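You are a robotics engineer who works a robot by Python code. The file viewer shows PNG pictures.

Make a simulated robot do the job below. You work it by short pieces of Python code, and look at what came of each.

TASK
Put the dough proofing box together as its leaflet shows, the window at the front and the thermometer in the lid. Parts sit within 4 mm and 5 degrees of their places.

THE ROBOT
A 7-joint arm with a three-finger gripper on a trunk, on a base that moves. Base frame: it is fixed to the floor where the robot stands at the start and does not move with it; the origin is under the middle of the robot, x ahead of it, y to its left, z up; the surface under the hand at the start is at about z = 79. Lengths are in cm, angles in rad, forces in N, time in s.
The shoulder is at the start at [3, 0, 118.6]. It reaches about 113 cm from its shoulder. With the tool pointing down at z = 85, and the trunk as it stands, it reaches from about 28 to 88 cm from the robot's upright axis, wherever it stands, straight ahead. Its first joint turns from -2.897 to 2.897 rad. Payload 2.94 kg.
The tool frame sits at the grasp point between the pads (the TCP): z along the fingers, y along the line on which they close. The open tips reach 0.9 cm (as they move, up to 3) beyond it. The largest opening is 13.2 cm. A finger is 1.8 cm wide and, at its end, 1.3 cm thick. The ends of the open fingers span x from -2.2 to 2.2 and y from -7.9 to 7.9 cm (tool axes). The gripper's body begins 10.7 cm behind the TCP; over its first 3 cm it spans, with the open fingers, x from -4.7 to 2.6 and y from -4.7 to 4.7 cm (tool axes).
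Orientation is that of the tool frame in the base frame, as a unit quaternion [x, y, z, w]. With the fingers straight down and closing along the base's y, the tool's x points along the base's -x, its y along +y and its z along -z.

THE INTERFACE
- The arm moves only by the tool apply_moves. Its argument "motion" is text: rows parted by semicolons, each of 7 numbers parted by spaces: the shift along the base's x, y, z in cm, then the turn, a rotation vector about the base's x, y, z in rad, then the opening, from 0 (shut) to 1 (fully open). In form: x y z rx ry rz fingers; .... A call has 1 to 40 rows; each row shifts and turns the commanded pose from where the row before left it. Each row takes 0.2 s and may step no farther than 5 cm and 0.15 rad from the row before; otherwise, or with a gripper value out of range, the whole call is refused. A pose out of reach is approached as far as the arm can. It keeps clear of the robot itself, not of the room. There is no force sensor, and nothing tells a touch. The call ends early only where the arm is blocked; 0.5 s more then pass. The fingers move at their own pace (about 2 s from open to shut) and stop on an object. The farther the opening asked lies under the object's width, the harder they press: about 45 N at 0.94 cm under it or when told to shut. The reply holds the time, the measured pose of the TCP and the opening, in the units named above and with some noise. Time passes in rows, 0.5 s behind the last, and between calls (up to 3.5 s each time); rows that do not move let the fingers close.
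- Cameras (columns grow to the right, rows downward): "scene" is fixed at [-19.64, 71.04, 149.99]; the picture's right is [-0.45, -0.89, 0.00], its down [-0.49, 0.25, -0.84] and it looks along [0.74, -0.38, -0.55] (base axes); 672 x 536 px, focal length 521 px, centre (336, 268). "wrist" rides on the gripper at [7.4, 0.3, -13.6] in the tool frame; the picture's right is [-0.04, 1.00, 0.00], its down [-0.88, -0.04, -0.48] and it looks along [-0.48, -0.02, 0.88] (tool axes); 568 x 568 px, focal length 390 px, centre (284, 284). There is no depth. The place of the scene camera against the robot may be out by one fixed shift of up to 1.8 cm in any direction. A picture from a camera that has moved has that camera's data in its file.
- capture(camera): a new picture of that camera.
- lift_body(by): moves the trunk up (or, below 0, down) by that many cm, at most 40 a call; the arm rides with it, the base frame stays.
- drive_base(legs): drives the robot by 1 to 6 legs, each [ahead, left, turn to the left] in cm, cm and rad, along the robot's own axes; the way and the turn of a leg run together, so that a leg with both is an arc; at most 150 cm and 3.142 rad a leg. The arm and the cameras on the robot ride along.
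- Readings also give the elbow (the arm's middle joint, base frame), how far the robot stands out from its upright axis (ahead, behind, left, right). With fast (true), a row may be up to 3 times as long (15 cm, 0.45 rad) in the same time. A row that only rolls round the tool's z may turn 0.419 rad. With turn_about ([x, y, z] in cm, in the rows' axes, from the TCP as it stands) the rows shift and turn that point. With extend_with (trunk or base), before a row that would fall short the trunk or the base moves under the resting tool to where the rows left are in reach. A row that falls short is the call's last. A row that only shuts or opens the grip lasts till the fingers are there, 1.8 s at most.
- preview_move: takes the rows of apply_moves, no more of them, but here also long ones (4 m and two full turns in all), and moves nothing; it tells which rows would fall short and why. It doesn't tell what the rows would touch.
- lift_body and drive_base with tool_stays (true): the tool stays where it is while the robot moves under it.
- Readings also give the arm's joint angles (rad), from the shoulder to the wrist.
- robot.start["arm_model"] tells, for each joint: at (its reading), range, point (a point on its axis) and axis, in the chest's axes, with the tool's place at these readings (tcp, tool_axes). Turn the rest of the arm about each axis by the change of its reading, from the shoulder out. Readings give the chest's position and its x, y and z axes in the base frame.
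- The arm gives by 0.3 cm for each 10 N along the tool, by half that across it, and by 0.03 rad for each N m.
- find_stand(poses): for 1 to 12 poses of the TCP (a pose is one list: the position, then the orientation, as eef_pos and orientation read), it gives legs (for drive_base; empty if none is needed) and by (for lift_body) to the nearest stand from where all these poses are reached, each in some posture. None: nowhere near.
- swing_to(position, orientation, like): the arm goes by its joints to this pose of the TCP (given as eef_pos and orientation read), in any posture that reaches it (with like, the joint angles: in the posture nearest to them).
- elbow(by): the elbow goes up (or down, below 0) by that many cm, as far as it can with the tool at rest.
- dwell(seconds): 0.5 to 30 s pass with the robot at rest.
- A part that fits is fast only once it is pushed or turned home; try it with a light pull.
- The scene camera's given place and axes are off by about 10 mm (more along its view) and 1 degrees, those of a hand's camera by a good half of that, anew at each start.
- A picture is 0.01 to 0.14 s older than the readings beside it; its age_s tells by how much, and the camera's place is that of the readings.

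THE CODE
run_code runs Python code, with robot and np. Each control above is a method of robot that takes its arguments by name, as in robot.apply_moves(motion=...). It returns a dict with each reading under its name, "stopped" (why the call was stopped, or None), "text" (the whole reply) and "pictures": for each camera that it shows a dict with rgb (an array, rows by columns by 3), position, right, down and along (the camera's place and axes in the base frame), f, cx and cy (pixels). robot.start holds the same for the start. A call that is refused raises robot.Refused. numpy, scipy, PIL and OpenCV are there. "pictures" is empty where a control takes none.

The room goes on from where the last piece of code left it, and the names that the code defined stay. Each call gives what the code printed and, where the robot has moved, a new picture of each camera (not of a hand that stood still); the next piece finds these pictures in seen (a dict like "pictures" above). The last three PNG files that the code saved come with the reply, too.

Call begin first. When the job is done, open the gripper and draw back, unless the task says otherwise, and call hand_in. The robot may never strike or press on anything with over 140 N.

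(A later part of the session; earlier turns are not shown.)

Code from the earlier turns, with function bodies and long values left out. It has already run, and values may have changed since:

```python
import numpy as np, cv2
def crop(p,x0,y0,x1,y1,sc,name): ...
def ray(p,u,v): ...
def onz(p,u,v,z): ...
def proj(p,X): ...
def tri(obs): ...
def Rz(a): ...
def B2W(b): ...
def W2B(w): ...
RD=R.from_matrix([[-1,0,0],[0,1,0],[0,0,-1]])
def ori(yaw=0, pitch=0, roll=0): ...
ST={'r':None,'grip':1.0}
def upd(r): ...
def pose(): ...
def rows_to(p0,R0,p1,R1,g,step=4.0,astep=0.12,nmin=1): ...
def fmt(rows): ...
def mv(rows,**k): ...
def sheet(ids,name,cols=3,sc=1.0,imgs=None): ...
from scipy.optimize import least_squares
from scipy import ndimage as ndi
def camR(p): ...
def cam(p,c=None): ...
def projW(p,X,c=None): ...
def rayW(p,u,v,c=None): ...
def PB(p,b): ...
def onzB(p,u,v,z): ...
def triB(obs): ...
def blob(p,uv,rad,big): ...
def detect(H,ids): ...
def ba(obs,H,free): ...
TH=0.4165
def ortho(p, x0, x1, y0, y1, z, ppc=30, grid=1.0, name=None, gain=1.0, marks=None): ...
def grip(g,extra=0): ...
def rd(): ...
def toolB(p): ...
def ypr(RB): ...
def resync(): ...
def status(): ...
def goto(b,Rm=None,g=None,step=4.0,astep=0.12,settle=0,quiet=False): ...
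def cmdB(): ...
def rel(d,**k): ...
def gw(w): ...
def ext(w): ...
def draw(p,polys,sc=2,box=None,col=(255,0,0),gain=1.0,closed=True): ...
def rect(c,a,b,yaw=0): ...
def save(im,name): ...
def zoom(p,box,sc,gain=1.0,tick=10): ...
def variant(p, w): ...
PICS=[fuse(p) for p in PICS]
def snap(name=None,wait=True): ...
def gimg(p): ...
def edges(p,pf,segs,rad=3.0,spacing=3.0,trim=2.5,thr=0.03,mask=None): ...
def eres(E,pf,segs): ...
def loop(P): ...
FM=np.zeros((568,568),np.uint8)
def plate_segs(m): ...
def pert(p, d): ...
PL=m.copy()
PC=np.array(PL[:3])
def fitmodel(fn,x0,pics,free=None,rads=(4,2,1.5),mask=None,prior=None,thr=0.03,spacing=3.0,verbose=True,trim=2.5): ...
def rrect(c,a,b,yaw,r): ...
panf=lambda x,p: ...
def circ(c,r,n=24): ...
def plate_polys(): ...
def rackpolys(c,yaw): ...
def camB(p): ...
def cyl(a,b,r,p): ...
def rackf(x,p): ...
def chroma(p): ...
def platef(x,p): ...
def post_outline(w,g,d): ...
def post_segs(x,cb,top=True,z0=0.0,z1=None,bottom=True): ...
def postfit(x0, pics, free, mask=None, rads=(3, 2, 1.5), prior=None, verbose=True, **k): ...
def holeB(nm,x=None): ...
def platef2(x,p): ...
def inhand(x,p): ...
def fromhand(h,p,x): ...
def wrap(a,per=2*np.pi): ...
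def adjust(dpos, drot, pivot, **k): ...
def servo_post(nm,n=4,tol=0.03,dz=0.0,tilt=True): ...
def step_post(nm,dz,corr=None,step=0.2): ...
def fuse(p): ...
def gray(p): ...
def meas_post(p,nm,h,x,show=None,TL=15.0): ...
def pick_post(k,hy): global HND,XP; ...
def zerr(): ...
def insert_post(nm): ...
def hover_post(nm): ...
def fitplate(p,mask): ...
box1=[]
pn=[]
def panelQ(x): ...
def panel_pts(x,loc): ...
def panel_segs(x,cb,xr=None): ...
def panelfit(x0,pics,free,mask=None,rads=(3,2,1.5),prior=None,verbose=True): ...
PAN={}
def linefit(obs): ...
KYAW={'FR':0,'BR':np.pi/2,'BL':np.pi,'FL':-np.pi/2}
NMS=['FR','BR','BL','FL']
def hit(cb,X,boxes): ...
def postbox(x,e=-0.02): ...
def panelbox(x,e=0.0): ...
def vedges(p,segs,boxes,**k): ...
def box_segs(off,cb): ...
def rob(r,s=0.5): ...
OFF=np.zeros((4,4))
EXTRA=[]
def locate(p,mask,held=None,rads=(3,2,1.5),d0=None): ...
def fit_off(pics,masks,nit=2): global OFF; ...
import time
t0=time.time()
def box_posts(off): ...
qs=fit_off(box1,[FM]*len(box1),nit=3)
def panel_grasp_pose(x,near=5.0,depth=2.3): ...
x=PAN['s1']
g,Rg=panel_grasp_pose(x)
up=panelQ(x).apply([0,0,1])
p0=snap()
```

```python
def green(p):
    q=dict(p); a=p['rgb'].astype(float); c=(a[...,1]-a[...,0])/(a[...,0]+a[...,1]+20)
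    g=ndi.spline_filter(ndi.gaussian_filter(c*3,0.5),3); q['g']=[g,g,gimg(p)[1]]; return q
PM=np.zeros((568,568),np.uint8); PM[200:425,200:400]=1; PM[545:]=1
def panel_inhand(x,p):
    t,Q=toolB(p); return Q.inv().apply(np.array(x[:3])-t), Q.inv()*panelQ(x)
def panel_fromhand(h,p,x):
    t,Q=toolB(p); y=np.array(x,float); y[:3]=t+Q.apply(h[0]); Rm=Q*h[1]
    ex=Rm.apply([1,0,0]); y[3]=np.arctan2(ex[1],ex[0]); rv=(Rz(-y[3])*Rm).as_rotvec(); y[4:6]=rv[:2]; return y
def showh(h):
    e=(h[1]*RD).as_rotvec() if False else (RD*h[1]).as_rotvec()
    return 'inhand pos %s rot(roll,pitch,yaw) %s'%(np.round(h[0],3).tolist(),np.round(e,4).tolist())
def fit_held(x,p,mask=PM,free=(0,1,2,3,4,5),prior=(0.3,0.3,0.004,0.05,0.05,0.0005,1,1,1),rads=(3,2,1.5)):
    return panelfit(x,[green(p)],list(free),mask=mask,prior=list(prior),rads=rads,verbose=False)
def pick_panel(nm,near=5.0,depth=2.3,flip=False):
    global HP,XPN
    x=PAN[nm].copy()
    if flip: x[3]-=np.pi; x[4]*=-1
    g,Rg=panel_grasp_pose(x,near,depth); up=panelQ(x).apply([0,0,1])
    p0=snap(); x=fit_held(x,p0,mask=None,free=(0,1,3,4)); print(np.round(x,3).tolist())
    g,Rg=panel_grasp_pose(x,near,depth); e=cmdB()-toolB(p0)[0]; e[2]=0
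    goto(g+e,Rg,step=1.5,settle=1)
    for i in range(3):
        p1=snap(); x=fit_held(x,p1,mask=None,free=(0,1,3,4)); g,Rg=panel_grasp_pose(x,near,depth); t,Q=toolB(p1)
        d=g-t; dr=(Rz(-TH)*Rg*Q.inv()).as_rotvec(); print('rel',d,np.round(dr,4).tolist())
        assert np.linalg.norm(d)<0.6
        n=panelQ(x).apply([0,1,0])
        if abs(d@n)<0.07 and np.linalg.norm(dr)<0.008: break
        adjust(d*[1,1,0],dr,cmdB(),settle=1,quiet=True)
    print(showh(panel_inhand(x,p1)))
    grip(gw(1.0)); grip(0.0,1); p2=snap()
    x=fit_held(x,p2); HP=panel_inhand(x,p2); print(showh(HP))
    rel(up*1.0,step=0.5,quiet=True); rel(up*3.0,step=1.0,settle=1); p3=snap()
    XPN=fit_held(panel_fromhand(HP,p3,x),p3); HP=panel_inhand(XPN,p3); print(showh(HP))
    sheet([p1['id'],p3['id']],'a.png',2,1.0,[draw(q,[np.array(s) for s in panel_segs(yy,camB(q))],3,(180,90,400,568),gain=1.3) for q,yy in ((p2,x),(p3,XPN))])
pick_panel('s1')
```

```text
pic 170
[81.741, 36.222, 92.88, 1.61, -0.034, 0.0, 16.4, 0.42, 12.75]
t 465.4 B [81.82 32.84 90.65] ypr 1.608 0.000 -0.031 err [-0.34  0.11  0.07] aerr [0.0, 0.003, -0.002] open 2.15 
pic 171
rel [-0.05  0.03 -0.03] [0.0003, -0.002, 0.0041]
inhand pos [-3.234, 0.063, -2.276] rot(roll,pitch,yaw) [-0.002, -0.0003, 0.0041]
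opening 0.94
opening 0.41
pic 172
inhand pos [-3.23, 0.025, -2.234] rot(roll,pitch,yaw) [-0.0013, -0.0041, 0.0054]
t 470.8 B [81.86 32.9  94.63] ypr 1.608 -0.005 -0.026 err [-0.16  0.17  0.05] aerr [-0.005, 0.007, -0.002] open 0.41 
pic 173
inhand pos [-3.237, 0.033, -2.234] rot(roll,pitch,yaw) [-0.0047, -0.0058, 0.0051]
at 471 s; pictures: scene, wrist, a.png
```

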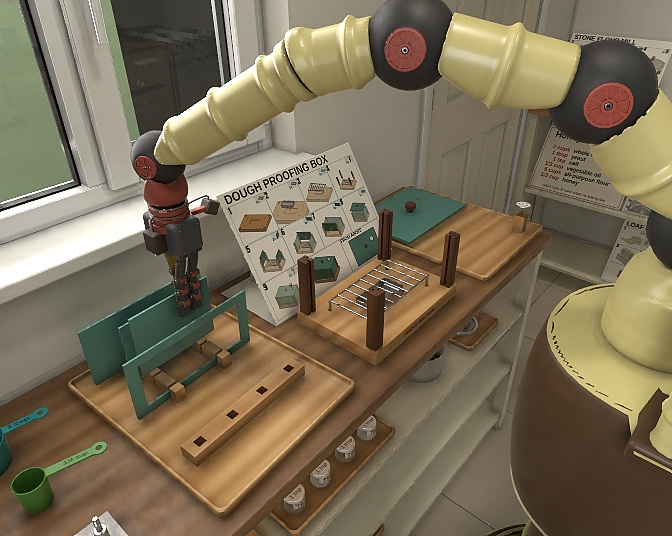

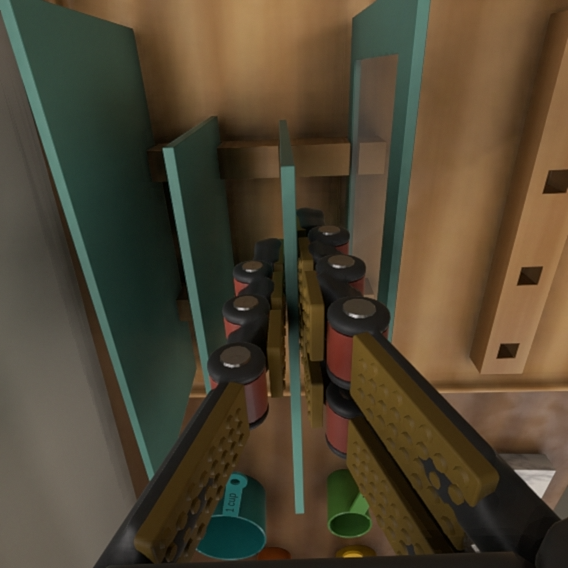

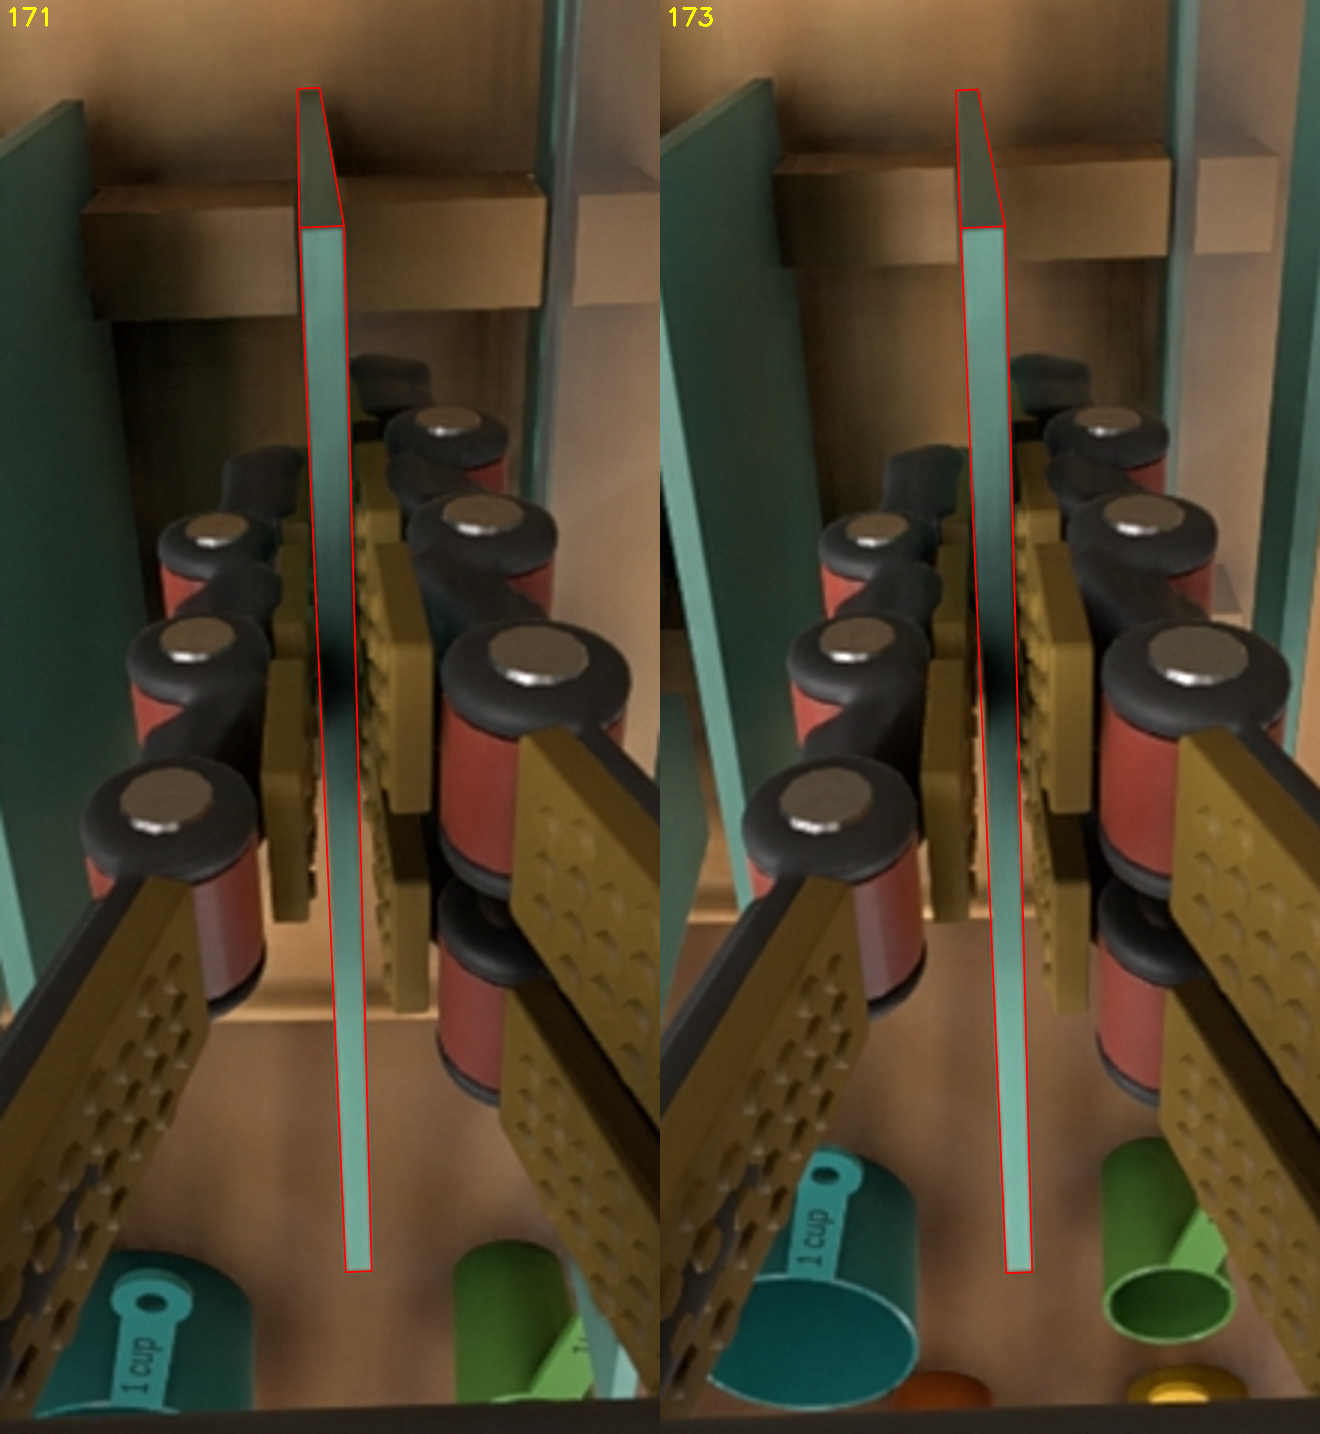

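```python
CM=np.zeros((568,568),np.uint8)
cv2.fillPoly(CM,[np.array([(290,203),(326,203),(352,226),(369,256),(394,296),(394,333),(568,515),(568,568),(98,568),(203,385),(203,348),(220,298),(230,260),(250,233),(280,231)]),np.array([[0,548],[568,540],[568,568],[0,568]])],1)
def slot(pa,pb):
    P=box_posts(OFF); a=P[pa][:3]; b=P[pb][:3]; u=(b-a)/np.linalg.norm(b-a); return a,b,u,np.cross([0,0,1],u)
def meas_panel(p,pa,pb,show=None,quiet=False,**k):
    """pa = post at the camera's end, pb = far post"""
    x=panel_fromhand(HP,p,XPN); q=locate(p,CM,held=x,d0=ST.get('dloc'))
    ST['dloc']=q['d']
    x=fit_held(panel_fromhand(HP,q,XPN),q,**k); a,b,u,n=slot(pa,pb)
    cn=panel_pts(x,[-x[6]/2,0,-x[8]]); cf=panel_pts(x,[x[6]/2,0,-x[8]])
    M=dict(x=x,q=q,lat=np.array([(cn-a)@n,(cf-b)@n]),gap=np.array([(cn-a)@u-0.49,(b-cf)@u-0.49]),h=np.array([cn[2]-a[2],cf[2]-b[2]]),u=u,n=n,cn=cn,cf=cf,hand=panel_inhand(x,q))
    if not quiet: print('lat',M['lat'].round(3).tolist(),'gap',M['gap'].round(3).tolist(),'h',M['h'].round(2).tolist(),'roll %.4f pitch %.4f'%(x[4],x[5]),'| loc n',q['nE'],'med %.2f'%q['med'],W2B(q['d'][:3]),'|',showh(M['hand']))
    if show:
        pol=[np.array(s) for s in box_segs(OFF,camB(q))]+[np.array(s) for s in panel_segs(x,camB(q))]
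        A=draw(q,pol,1.6,gain=1.4); c=PB(q,cn).astype(int); bx=(c[0]-40,c[1]-50,c[0]+40,c[1]+41)
        Z=np.hstack([draw(q,pol,10,bx,gain=1.6)[:A.shape[0]]]); save(np.hstack([A,Z]),show)
    return M
def align_panel(M,dz=0.0,k=0.9,rot=True,bias=0.0,pitch=0.0,**kw):
    x=M['x']; u,n=M['u'],M['n']; piv=(M['cn']+M['cf'])/2
    dyaw=-(M['lat'][1]-M['lat'][0])/x[6]
    dr=np.array([0,0,dyaw])
    if rot: dr=dr-x[4]*u-(x[5]-pitch)*n
    dp=-n*M['lat'].mean()*k+u*((M['gap'][1]-M['gap'][0])/2+bias)*k+[0,0,dz]
    return adjust(dp,dr,piv,settle=2,quiet=True,**kw)
def hover_panel(pa,pb,gap):
    a,b,u,n=slot(pa,pb); yaw=np.arctan2(u[1],u[0]); Qp=Rz(yaw); Qt=Qp*HP[1].inv()
    top=(a+b)/2+[0,0,XPN[8]+gap]; return top-Qt.apply(HP[0]),Rz(TH)*Qt
b=cmdB(); goto([b[0]-0.4,b[1],109.5],ori(1.609,0,0),step=2.5,quiet=True)
goto([66,28,109.5],quiet=True)
t,Rt=hover_panel('FR','BR',3.0)
goto([t[0],0,109.5],Rt,quiet=True)
goto([t[0],t[1],109.5],quiet=True)
t,Rt=hover_panel('FR','BR',1.2); goto(t,Rt,step=1.0,settle=2); ST['dloc']=None
p=snap(); M=meas_panel(p,'FR','BR','a.png')
```

```text
t 482.6 B [ 60.86 -17.05 107.31] ypr -0.004 -0.008 0.010 err [-0.1   0.22  0.02] aerr [0.005, 0.002, 0.001] open 0.41 
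pic 174
lat [0.377, 0.364] gap [0.903, -0.635] h [-0.4, 0.21] roll 0.0130 pitch -0.0373 | loc n 574 med 0.14 [ 0.04 -0.11  0.03] | inhand pos [-3.578, 0.052, -0.875] rot(roll,pitch,yaw) [0.0009, -0.0452, 0.0044]
at 483 s; pictures: scene, wrist, a.png
```

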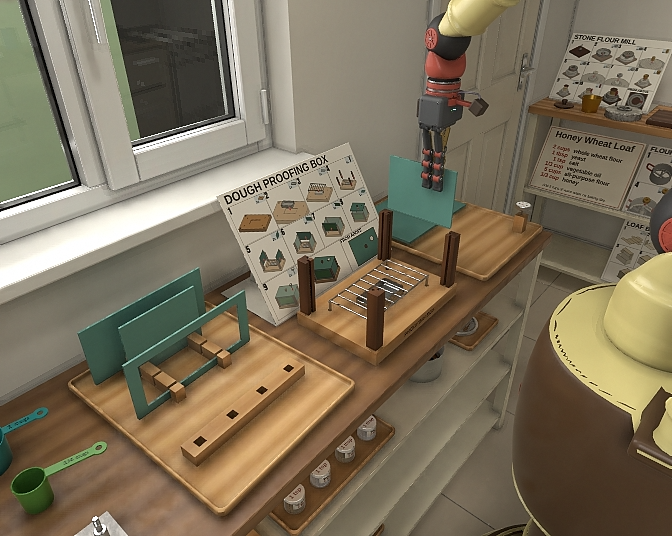

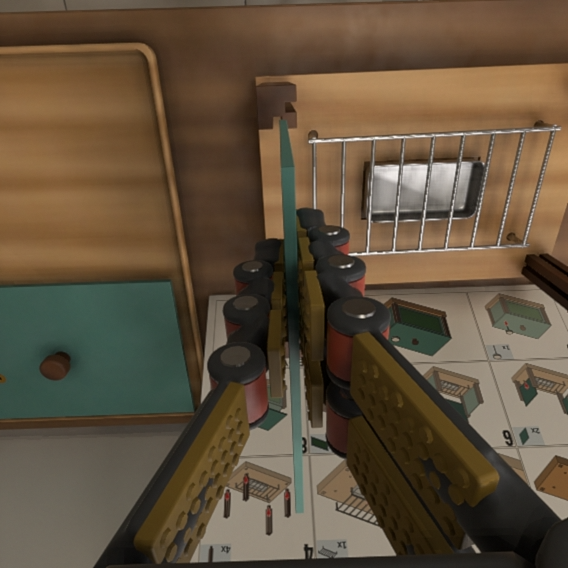

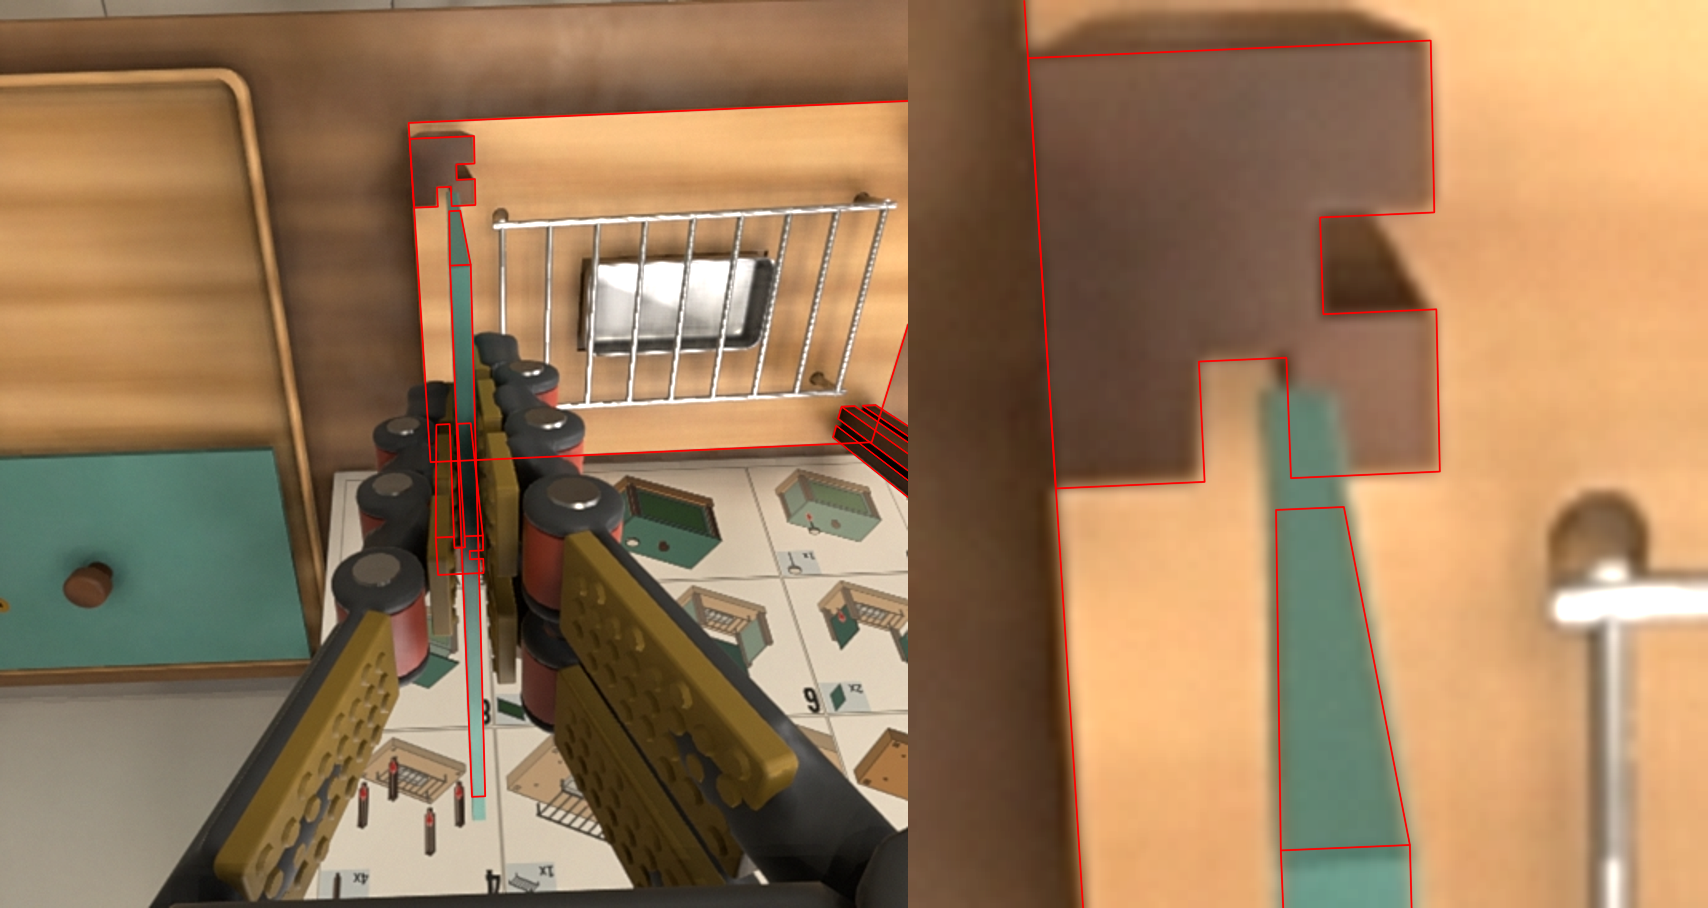

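```python
def endmarks(x,p,rad=5.0):
    """v-direction positions of the near-bottom end, near-top corner and far-top end along the centre line"""
    L,T,Hh=x[6:9]; a=p['rgb'].astype(float); chs=[(a[...,1]-a[...,0])/(a[...,0]+a[...,1]+20),np.log(a[...,1]+20)]; out=[]
    for loc,loc2,ch,sg in [([-L/2,0,-Hh],[-L/2,0,-Hh+3],0,1),([-L/2,0,0],[-L/2+1,0,0],1,1),([L/2,0,0],[L/2+1,0,0],0,-1)]:
        u0=PB(p,panel_pts(x,loc)); d=PB(p,panel_pts(x,loc2))-u0; d/=np.linalg.norm(d); nr=np.array([-d[1],d[0]])
        if not(8<u0[1]<540): out.append(None); continue
        ss=np.arange(-rad-3,rad+3.01,0.25)
        Q=u0+ss[:,None,None]*d+np.linspace(-1.5,1.5,5)[None,:,None]*nr-0.5
        pr=ndi.map_coordinates(chs[ch],[Q[...,1],Q[...,0]],order=1).mean(1)
        g=ndi.gaussian_filter1d(pr,3.0,order=1)*sg; g[abs(ss)>rad]=-9; j=int(np.argmax(g))
        ok=(ss>ss[j]-1.6)&(ss<ss[j]+1.6)&(g>0.5*g[j]); s_=(ss[ok]*g[ok]).sum()/g[ok].sum()
        out.append((loc,u0+s_*d,d,g[j]*4))
    return out
def fit_held(x,p,mask=PM,free=None,inplane=True,rads=(3,2,1.5),sz=0.03,sp=0.01,verbose=False):
    x0=np.array(x,float); x=x0.copy(); pg=green(p)
    def mk(base,y):  # lateral: shift along n, yaw, roll ; in-plane: along, z, pitch (about the grip)
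        z=base.copy(); Qz=Rz(base[3]); z[:3]+=Qz.apply([y[3],y[0],y[4]]); z[3]+=y[1]; z[4]+=y[2]; z[5]+=y[5]; return z
    y=np.zeros(6); cl=panelQ(x0).inv().apply(camB(p)-x0[:3])
    def segs(y):
        z=mk(x0,y); return [s for s in panel_segs(z,z[:3]+panelQ(z).apply(cl)) if np.linalg.norm(s[0]-s[1])>1]
    for it,rad in enumerate(rads):
        E=edges(pg,lambda X:PB(p,X),segs(y),rad=rad,mask=mask,spacing=1.5,trim=2.5)
        rr=least_squares(lambda w: eres(E,lambda X:PB(p,X),segs(np.r_[w,y[3:]])),y[:3],loss='cauchy',f_scale=0.5); y[:3]=rr.x
        if inplane and it<len(rads)-1:
            em=[e for e in endmarks(mk(x0,y),p,6.0 if it==0 else 3.0) if e is not None]
            def f(w):
                z=mk(x0,np.r_[y[:3],w]); return np.r_[[(PB(p,panel_pts(z,e[0]))-e[1])@e[2]/0.3 for e in em],w[1]/sz,w[2]/sp,w[0]/0.3]
            r2=least_squares(f,y[3:]); y[3:]=r2.x
            if verbose: print([(np.round(e[1],1).tolist(),round(e[3],3)) for e in em],r2.fun.round(1))
    return mk(x0,y)
for i in (171,172,173,174):
    q=PICS[i]; x=fit_held(panel_fromhand(HP,q,XPN),q,verbose=True); print(i,showh(panel_inhand(x,q)))
M=meas_panel(p,'FR','BR','a.png')
```

```text
[([283.7, 120.8], np.float64(0.034)), ([288.8, 167.3], np.float64(0.208)), ([300.2, 513.1], np.float64(0.082))] [-0.8  0.   1.1 -2.1  0.1  0.2]
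[([283.8, 120.9], np.float64(0.034)), ([289.2, 167.2], np.float64(0.207)), ([300.1, 513.1], np.float64(0.082))] [-0.8  0.   1.1 -2.2  0.1  0.2]
171 inhand pos [-3.291, 0.066, -2.17] rot(roll,pitch,yaw) [-0.002, -0.0051, 0.0037]
[([283.0, 120.7], np.float64(0.031)), ([287.3, 166.3], np.float64(0.205)), ([299.6, 514.0], np.float64(0.082))] [-0.4  0.   0.5 -1.  -0.1  0.1]
[([283.0, 120.7], np.float64(0.031)), ([287.3, 166.3], np.float64(0.206)), ([299.6, 513.9], np.float64(0.082))] [-0.4  0.   0.6 -1.1 -0.1  0.1]
172 inhand pos [-3.261, 0.026, -2.2] rot(roll,pitch,yaw) [-0.0012, -0.0069, 0.0052]
[([282.4, 120.5], np.float64(0.036)), ([287.6, 166.3], np.float64(0.216)), ([299.7, 514.0], np.float64(0.085))] [-0.3  0.   0.4 -0.7 -0.   0.1]
[([282.4, 120.4], np.float64(0.036)), ([287.6, 166.3], np.float64(0.216)), ([299.7, 514.0], np.float64(0.084))] [-0.2  0.   0.3 -0.6 -0.   0.1]
173 inhand pos [-3.255, 0.033, -2.216] rot(roll,pitch,yaw) [-0.0045, -0.0058, 0.0051]
[([283.1, 119.8], np.float64(0.072)), ([286.8, 167.4], np.float64(0.074)), ([299.9, 513.0], np.float64(0.041))] [-0.4 -0.   0.6 -1.2  0.5  0.1]
[([283.1, 119.9], np.float64(0.073)), ([286.8, 167.4], np.float64(0.074)), ([299.9, 513.0], np.float64(0.041))] [-0.5 -0.   0.7 -1.4  0.4  0.2]
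174 inhand pos [-3.283, 0.024, -2.194] rot(roll,pitch,yaw) [0.0009, -0.0013, 0.0074]
lat [0.305, 0.35] gap [0.053, 0.204] h [1.27, 1.16] roll 0.0133 pitch 0.0066 | loc n 574 med 0.13 [ 0.04 -0.12  0.02] | inhand pos [-3.283, 0.024, -2.194] rot(roll,pitch,yaw) [0.0009, -0.0013, 0.0074]
at 483 s; pictures: a.png
```

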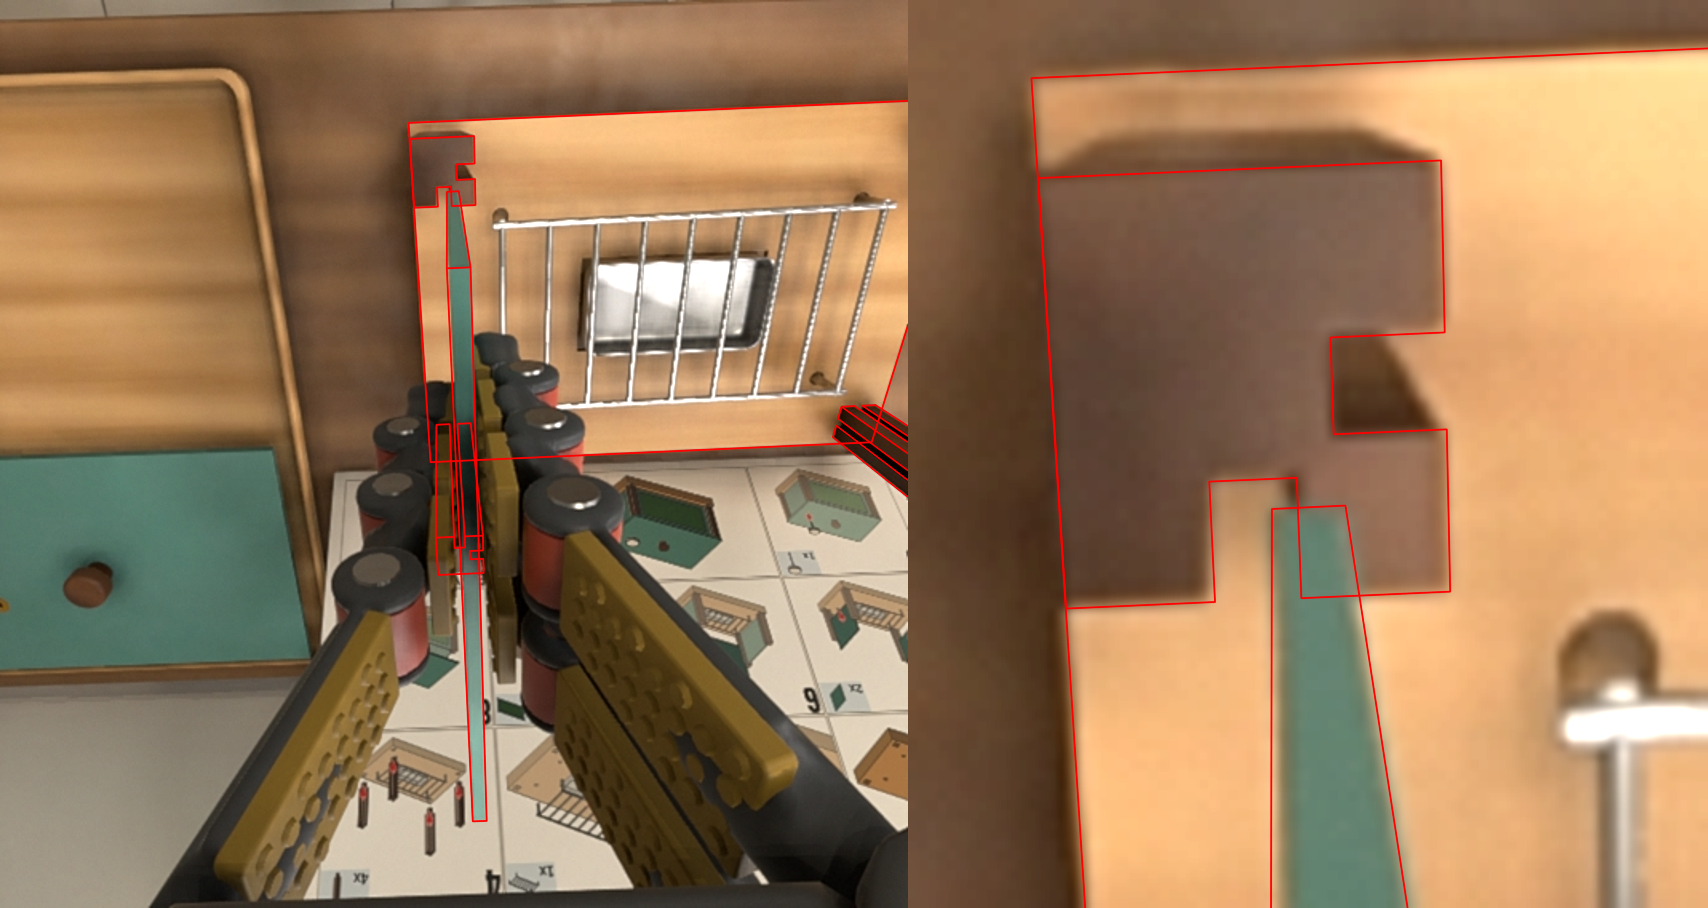

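```python
HP=M['hand']
def servo_panel(pa,pb,hfar=None,hnear=None,pitch=0.035,n=6,tol=0.035,w=(0.5,0.5),show=None,M=None):
    for i in range(n):
        if M is None or i>0: p=snap(); M=meas_panel(p,pa,pb,show=show)
        x=M['x']; dp=pitch-x[5]
        h=M['h']+np.array([1,-1])*dp*x[6]/2
        dz=(hfar-h[1]) if hfar is not None else (hnear-h[0])
        rot=abs(x[4])>0.012 or abs(dp)>0.008
        if not rot: dz=(hfar-M['h'][1]) if hfar is not None else (hnear-M['h'][0])
        g=(M['gap'][1]-M['gap'][0])/2
        if max(abs(M['lat']))<tol and abs(g)<0.06 and abs(dz)<0.1 and not rot: return M,True
        if i<n-1: align_panel(M,dz=dz,rot=rot,pitch=pitch,k=0.8 if i>0 else 1.0,step=0.3)
    return M,False
M,ok=servo_panel('FR','BR',hfar=0.25,M=M,show='a.png'); print(ok)
```

```text
pic 175
lat [-0.042, -0.076] gap [0.196, 0.069] h [0.79, 0.26] roll -0.0026 pitch 0.0323 | loc n 492 med 0.15 [ 0.06 -0.1  -0.05] | inhand pos [-3.287, 0.019, -2.181] rot(roll,pitch,yaw) [-0.0005, -0.0019, 0.0067]
pic 176
lat [0.059, 0.024] gap [0.12, 0.145] h [0.81, 0.28] roll -0.0013 pitch 0.0324 | loc n 470 med 0.14 [ 0.15 -0.09 -0.01] | inhand pos [-3.289, 0.023, -2.179] rot(roll,pitch,yaw) [0.0009, -0.0023, 0.0068]
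pic 177
lat [-0.044, -0.082] gap [0.155, 0.11] h [0.74, 0.21] roll -0.0027 pitch 0.0323 | loc n 480 med 0.14 [ 0.09 -0.07 -0.02] | inhand pos [-3.29, 0.022, -2.169] rot(roll,pitch,yaw) [-0.0004, -0.0022, 0.0066]
pic 178
lat [-0.042, 0.081] gap [0.185, 0.081] h [0.79, 0.23] roll -0.0023 pitch 0.0341 | loc n 496 med 0.15 [0.12 0.08 0.01] | inhand pos [-3.289, 0.03, -2.178] rot(roll,pitch,yaw) [-0.0009, -0.0023, 0.0077]
pic 179
lat [-0.02, -0.054] gap [0.127, 0.14] h [0.86, 0.27] roll -0.0054 pitch 0.0358 | loc n 470 med 0.14 [0.08 0.06 0.04] | inhand pos [-3.292, 0.024, -2.178] rot(roll,pitch,yaw) [-0.0033, -0.0021, 0.0068]
False
at 490 s; pictures: scene, wrist, a.png
```

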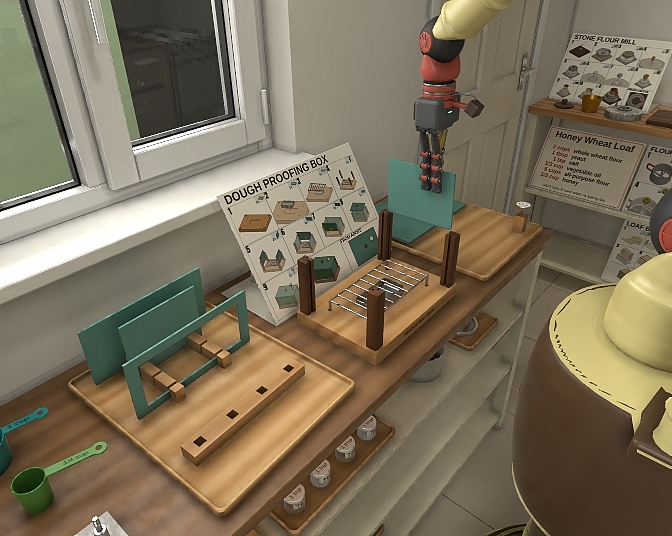

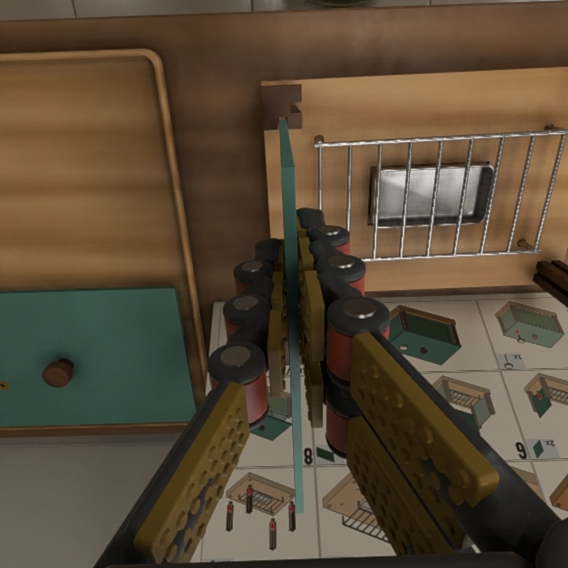

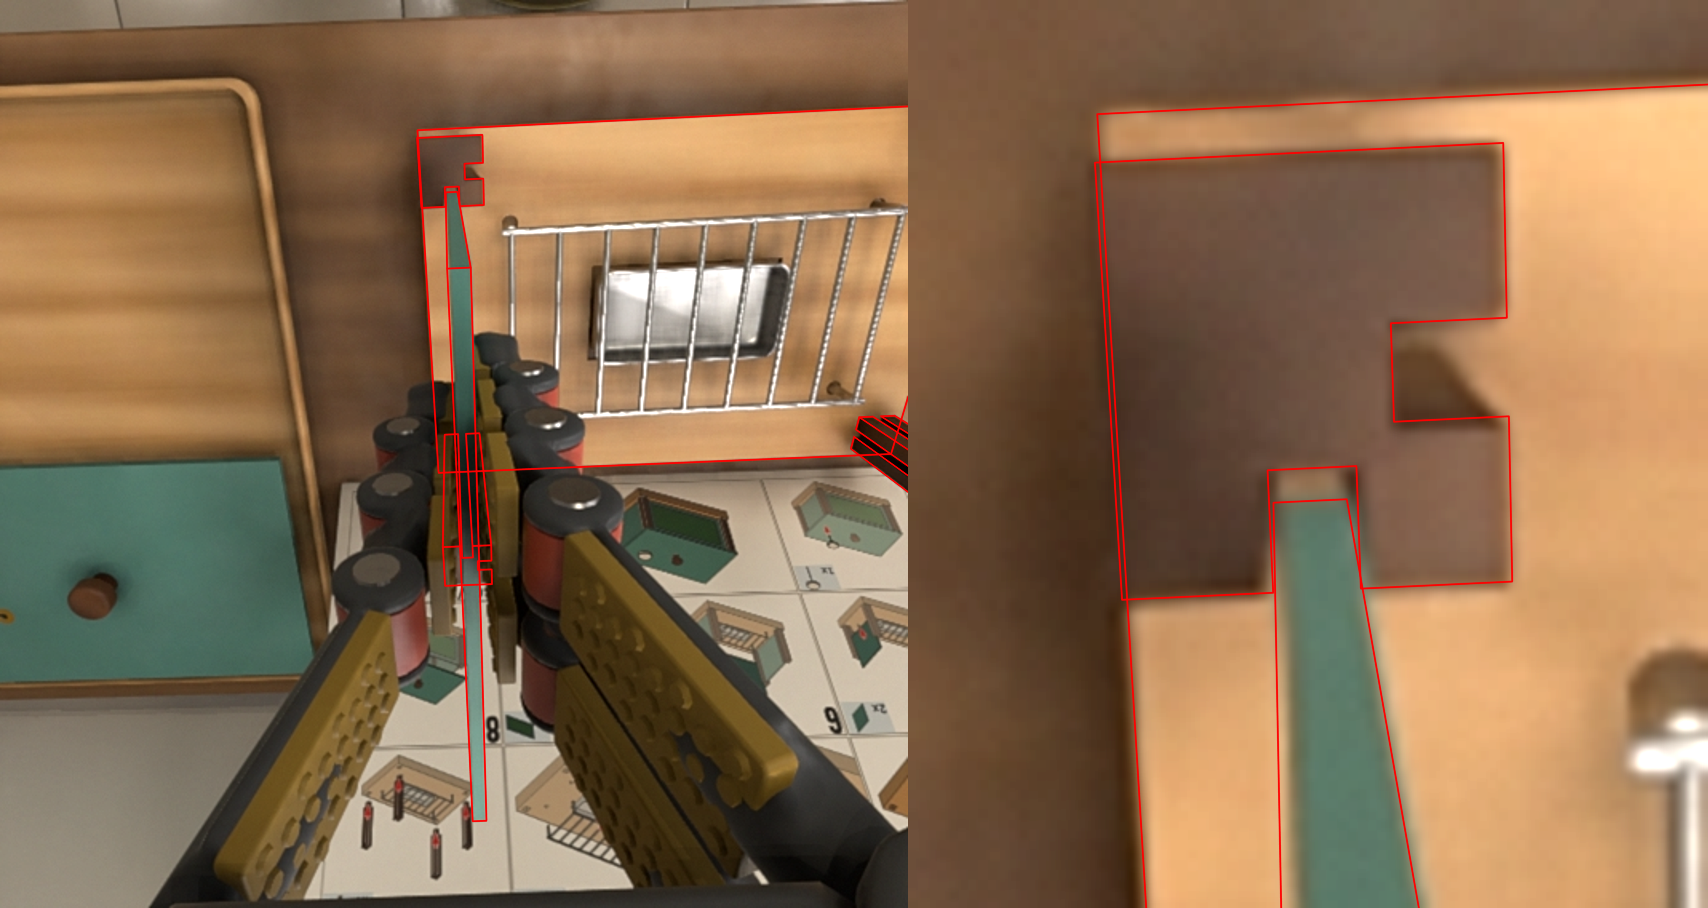

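```python
def fit_held(x,p,mask=PM,free=None,inplane=True,rads=(3,2,1.5),sz=0.03,sp=0.01,verbose=False):
    x0=np.array(x,float); pg=green(p)
    def mk(base,y):
        z=base.copy(); Qz=Rz(base[3]); z[:3]+=Qz.apply([y[4],y[0],y[5]]); z[3]+=y[1]; z[4]+=y[2]; z[7]+=y[3]; z[5]+=y[6]; return z
    y=np.zeros(7); cl=panelQ(x0).inv().apply(camB(p)-x0[:3])
    def segs(y):
        z=mk(x0,y); return [s for s in panel_segs(z,z[:3]+panelQ(z).apply(cl)) if np.linalg.norm(s[0]-s[1])>1]
    for it,rad in enumerate(rads):
        E=edges(pg,lambda X:PB(p,X),segs(y),rad=rad,mask=mask,spacing=1.0,trim=2.5)
        rr=least_squares(lambda w: eres(E,lambda X:PB(p,X),segs(np.r_[w,y[4:]])),y[:4],loss='soft_l1',f_scale=0.7); y[:4]=rr.x
        if inplane and it<len(rads)-1:
            em=[e for e in endmarks(mk(x0,y),p,6.0 if it==0 else 3.0) if e is not None]
            def f(w):
                z=mk(x0,np.r_[y[:4],w]); return np.r_[[(PB(p,panel_pts(z,e[0]))-e[1])@e[2]/0.3 for e in em],w[1]/sz,w[2]/sp,w[0]/0.3]
            r2=least_squares(f,y[4:]); y[4:]=r2.x
            if verbose: print([(np.round(e[1],1).tolist(),round(e[3],3)) for e in em],r2.fun.round(1))
    return mk(x0,y)
XPN[7]=0.39
for i in (173,175,176,177,178,179):
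    q=PICS[i]; x=fit_held(panel_fromhand(HP,q,XPN),q); print(i,showh(panel_inhand(x,q)),'T %.3f'%x[7])
M=meas_panel(PICS[179],'FR','BR','a.png')
```

```text
173 inhand pos [-3.26, 0.034, -2.199] rot(roll,pitch,yaw) [-0.0044, -0.0062, 0.0051] T 0.434
175 inhand pos [-3.286, 0.036, -2.181] rot(roll,pitch,yaw) [-0.0027, -0.002, 0.0047] T 0.374
176 inhand pos [-3.289, 0.036, -2.179] rot(roll,pitch,yaw) [-0.0014, -0.0023, 0.0048] T 0.374
177 inhand pos [-3.29, 0.039, -2.169] rot(roll,pitch,yaw) [-0.0032, -0.0022, 0.0047] T 0.375
178 inhand pos [-3.289, 0.042, -2.178] rot(roll,pitch,yaw) [-0.0033, -0.0023, 0.0051] T 0.378
179 inhand pos [-3.291, 0.039, -2.178] rot(roll,pitch,yaw) [-0.0024, -0.0022, 0.0048] T 0.375
lat [0.024, -0.044] gap [0.125, 0.142] h [0.86, 0.27] roll -0.0045 pitch 0.0355 | loc n 471 med 0.14 [0.07 0.06 0.04] | inhand pos [-3.29, 0.039, -2.178] rot(roll,pitch,yaw) [-0.0024, -0.0022, 0.0048]
at 490 s; pictures: a.png
```

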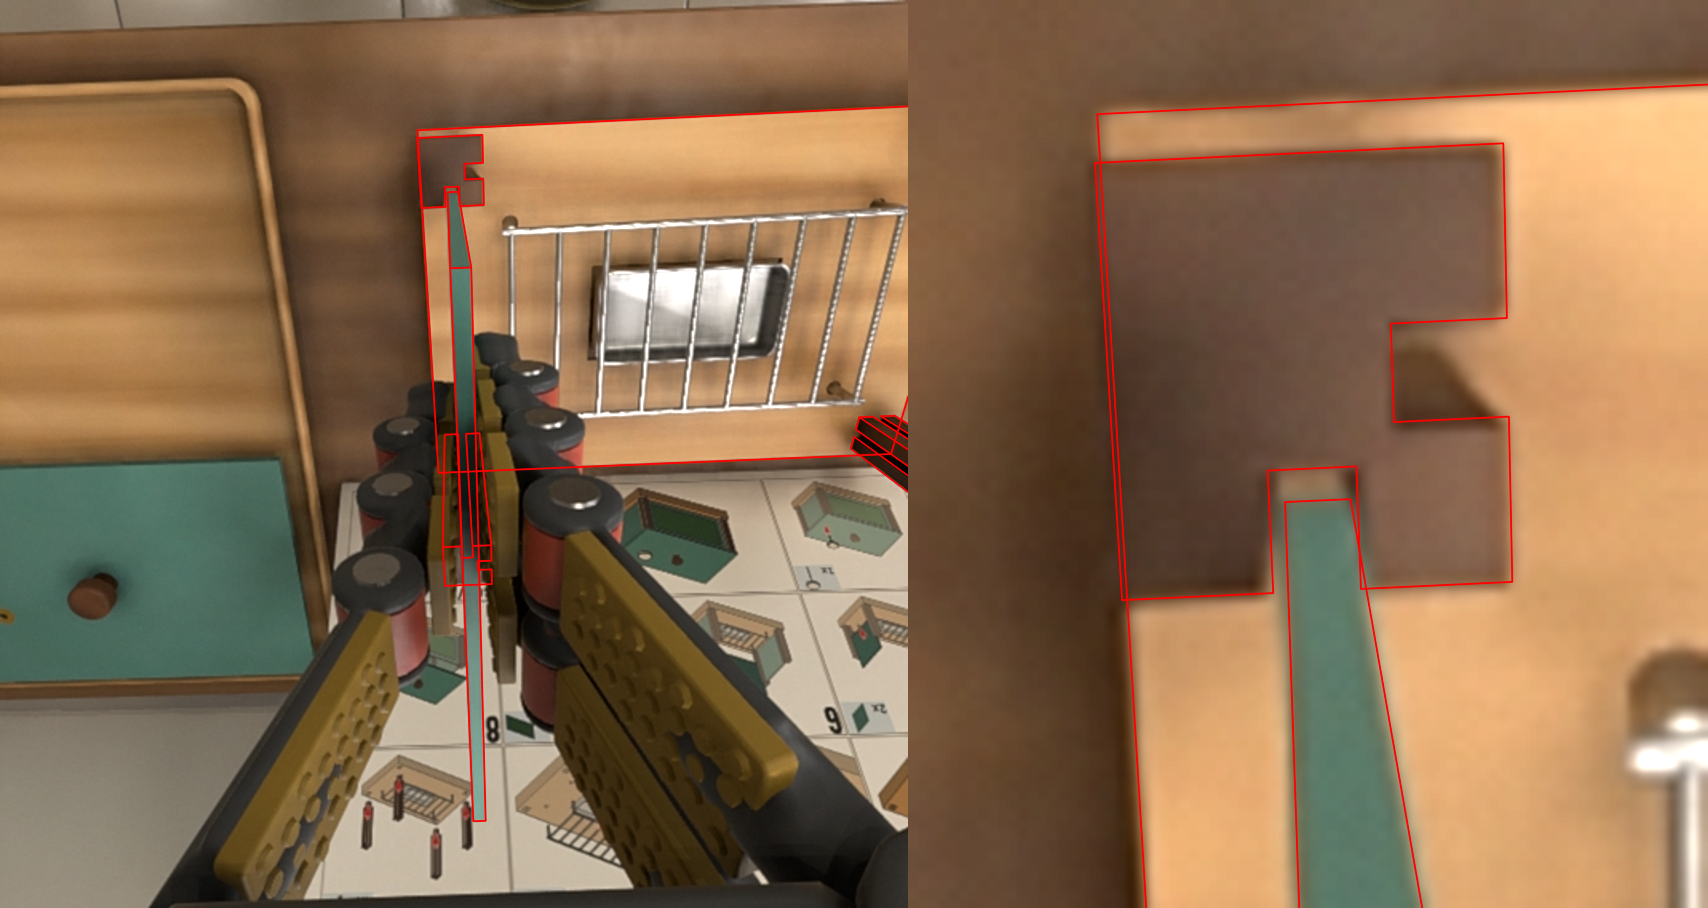

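```python
HP=M['hand']
def down_panel(pa,pb,dz,M=None,k=0.0,show=None,step=0.15,kfar=None):
    c=np.zeros(3)
    if M is not None and k: c=-M['n']*(M['lat'].mean() if kfar is None else M['lat'][kfar])*k
    rel([c[0],c[1],dz],step=step,settle=1,quiet=True); ze=zerr(); p=snap(); M=meas_panel(p,pa,pb,show=show); print('   zerr %.2f %.2f'%(ze,zerr())); return M
M=down_panel('FR','BR',-0.17,M,k=0.5,kfar=1)
M=down_panel('FR','BR',-0.45,show='a.png')
sc=robot.capture(camera='scene')['pictures']['scene']; crop(sc,370,185,470,255,12,'b.png')
```

```text
pic 180
lat [0.016, -0.052] gap [0.09, 0.177] h [0.66, 0.08] roll -0.0049 pitch 0.0358 | loc n 464 med 0.14 [ 0.07 -0.09 -0.03] | inhand pos [-3.29, 0.039, -2.174] rot(roll,pitch,yaw) [-0.0027, -0.002, 0.0048]
   zerr 0.10 0.12
pic 181
lat [0.072, 0.005] gap [0.074, 0.193] h [0.18, -0.4] roll -0.0028 pitch 0.0355 | loc n 457 med 0.14 [0.07 0.08 0.02] | inhand pos [-3.29, 0.039, -2.17] rot(roll,pitch,yaw) [-0.0014, -0.0022, 0.005]
   zerr 0.02 0.04
at 492 s; pictures: scene, wrist, a.png, b.png
```

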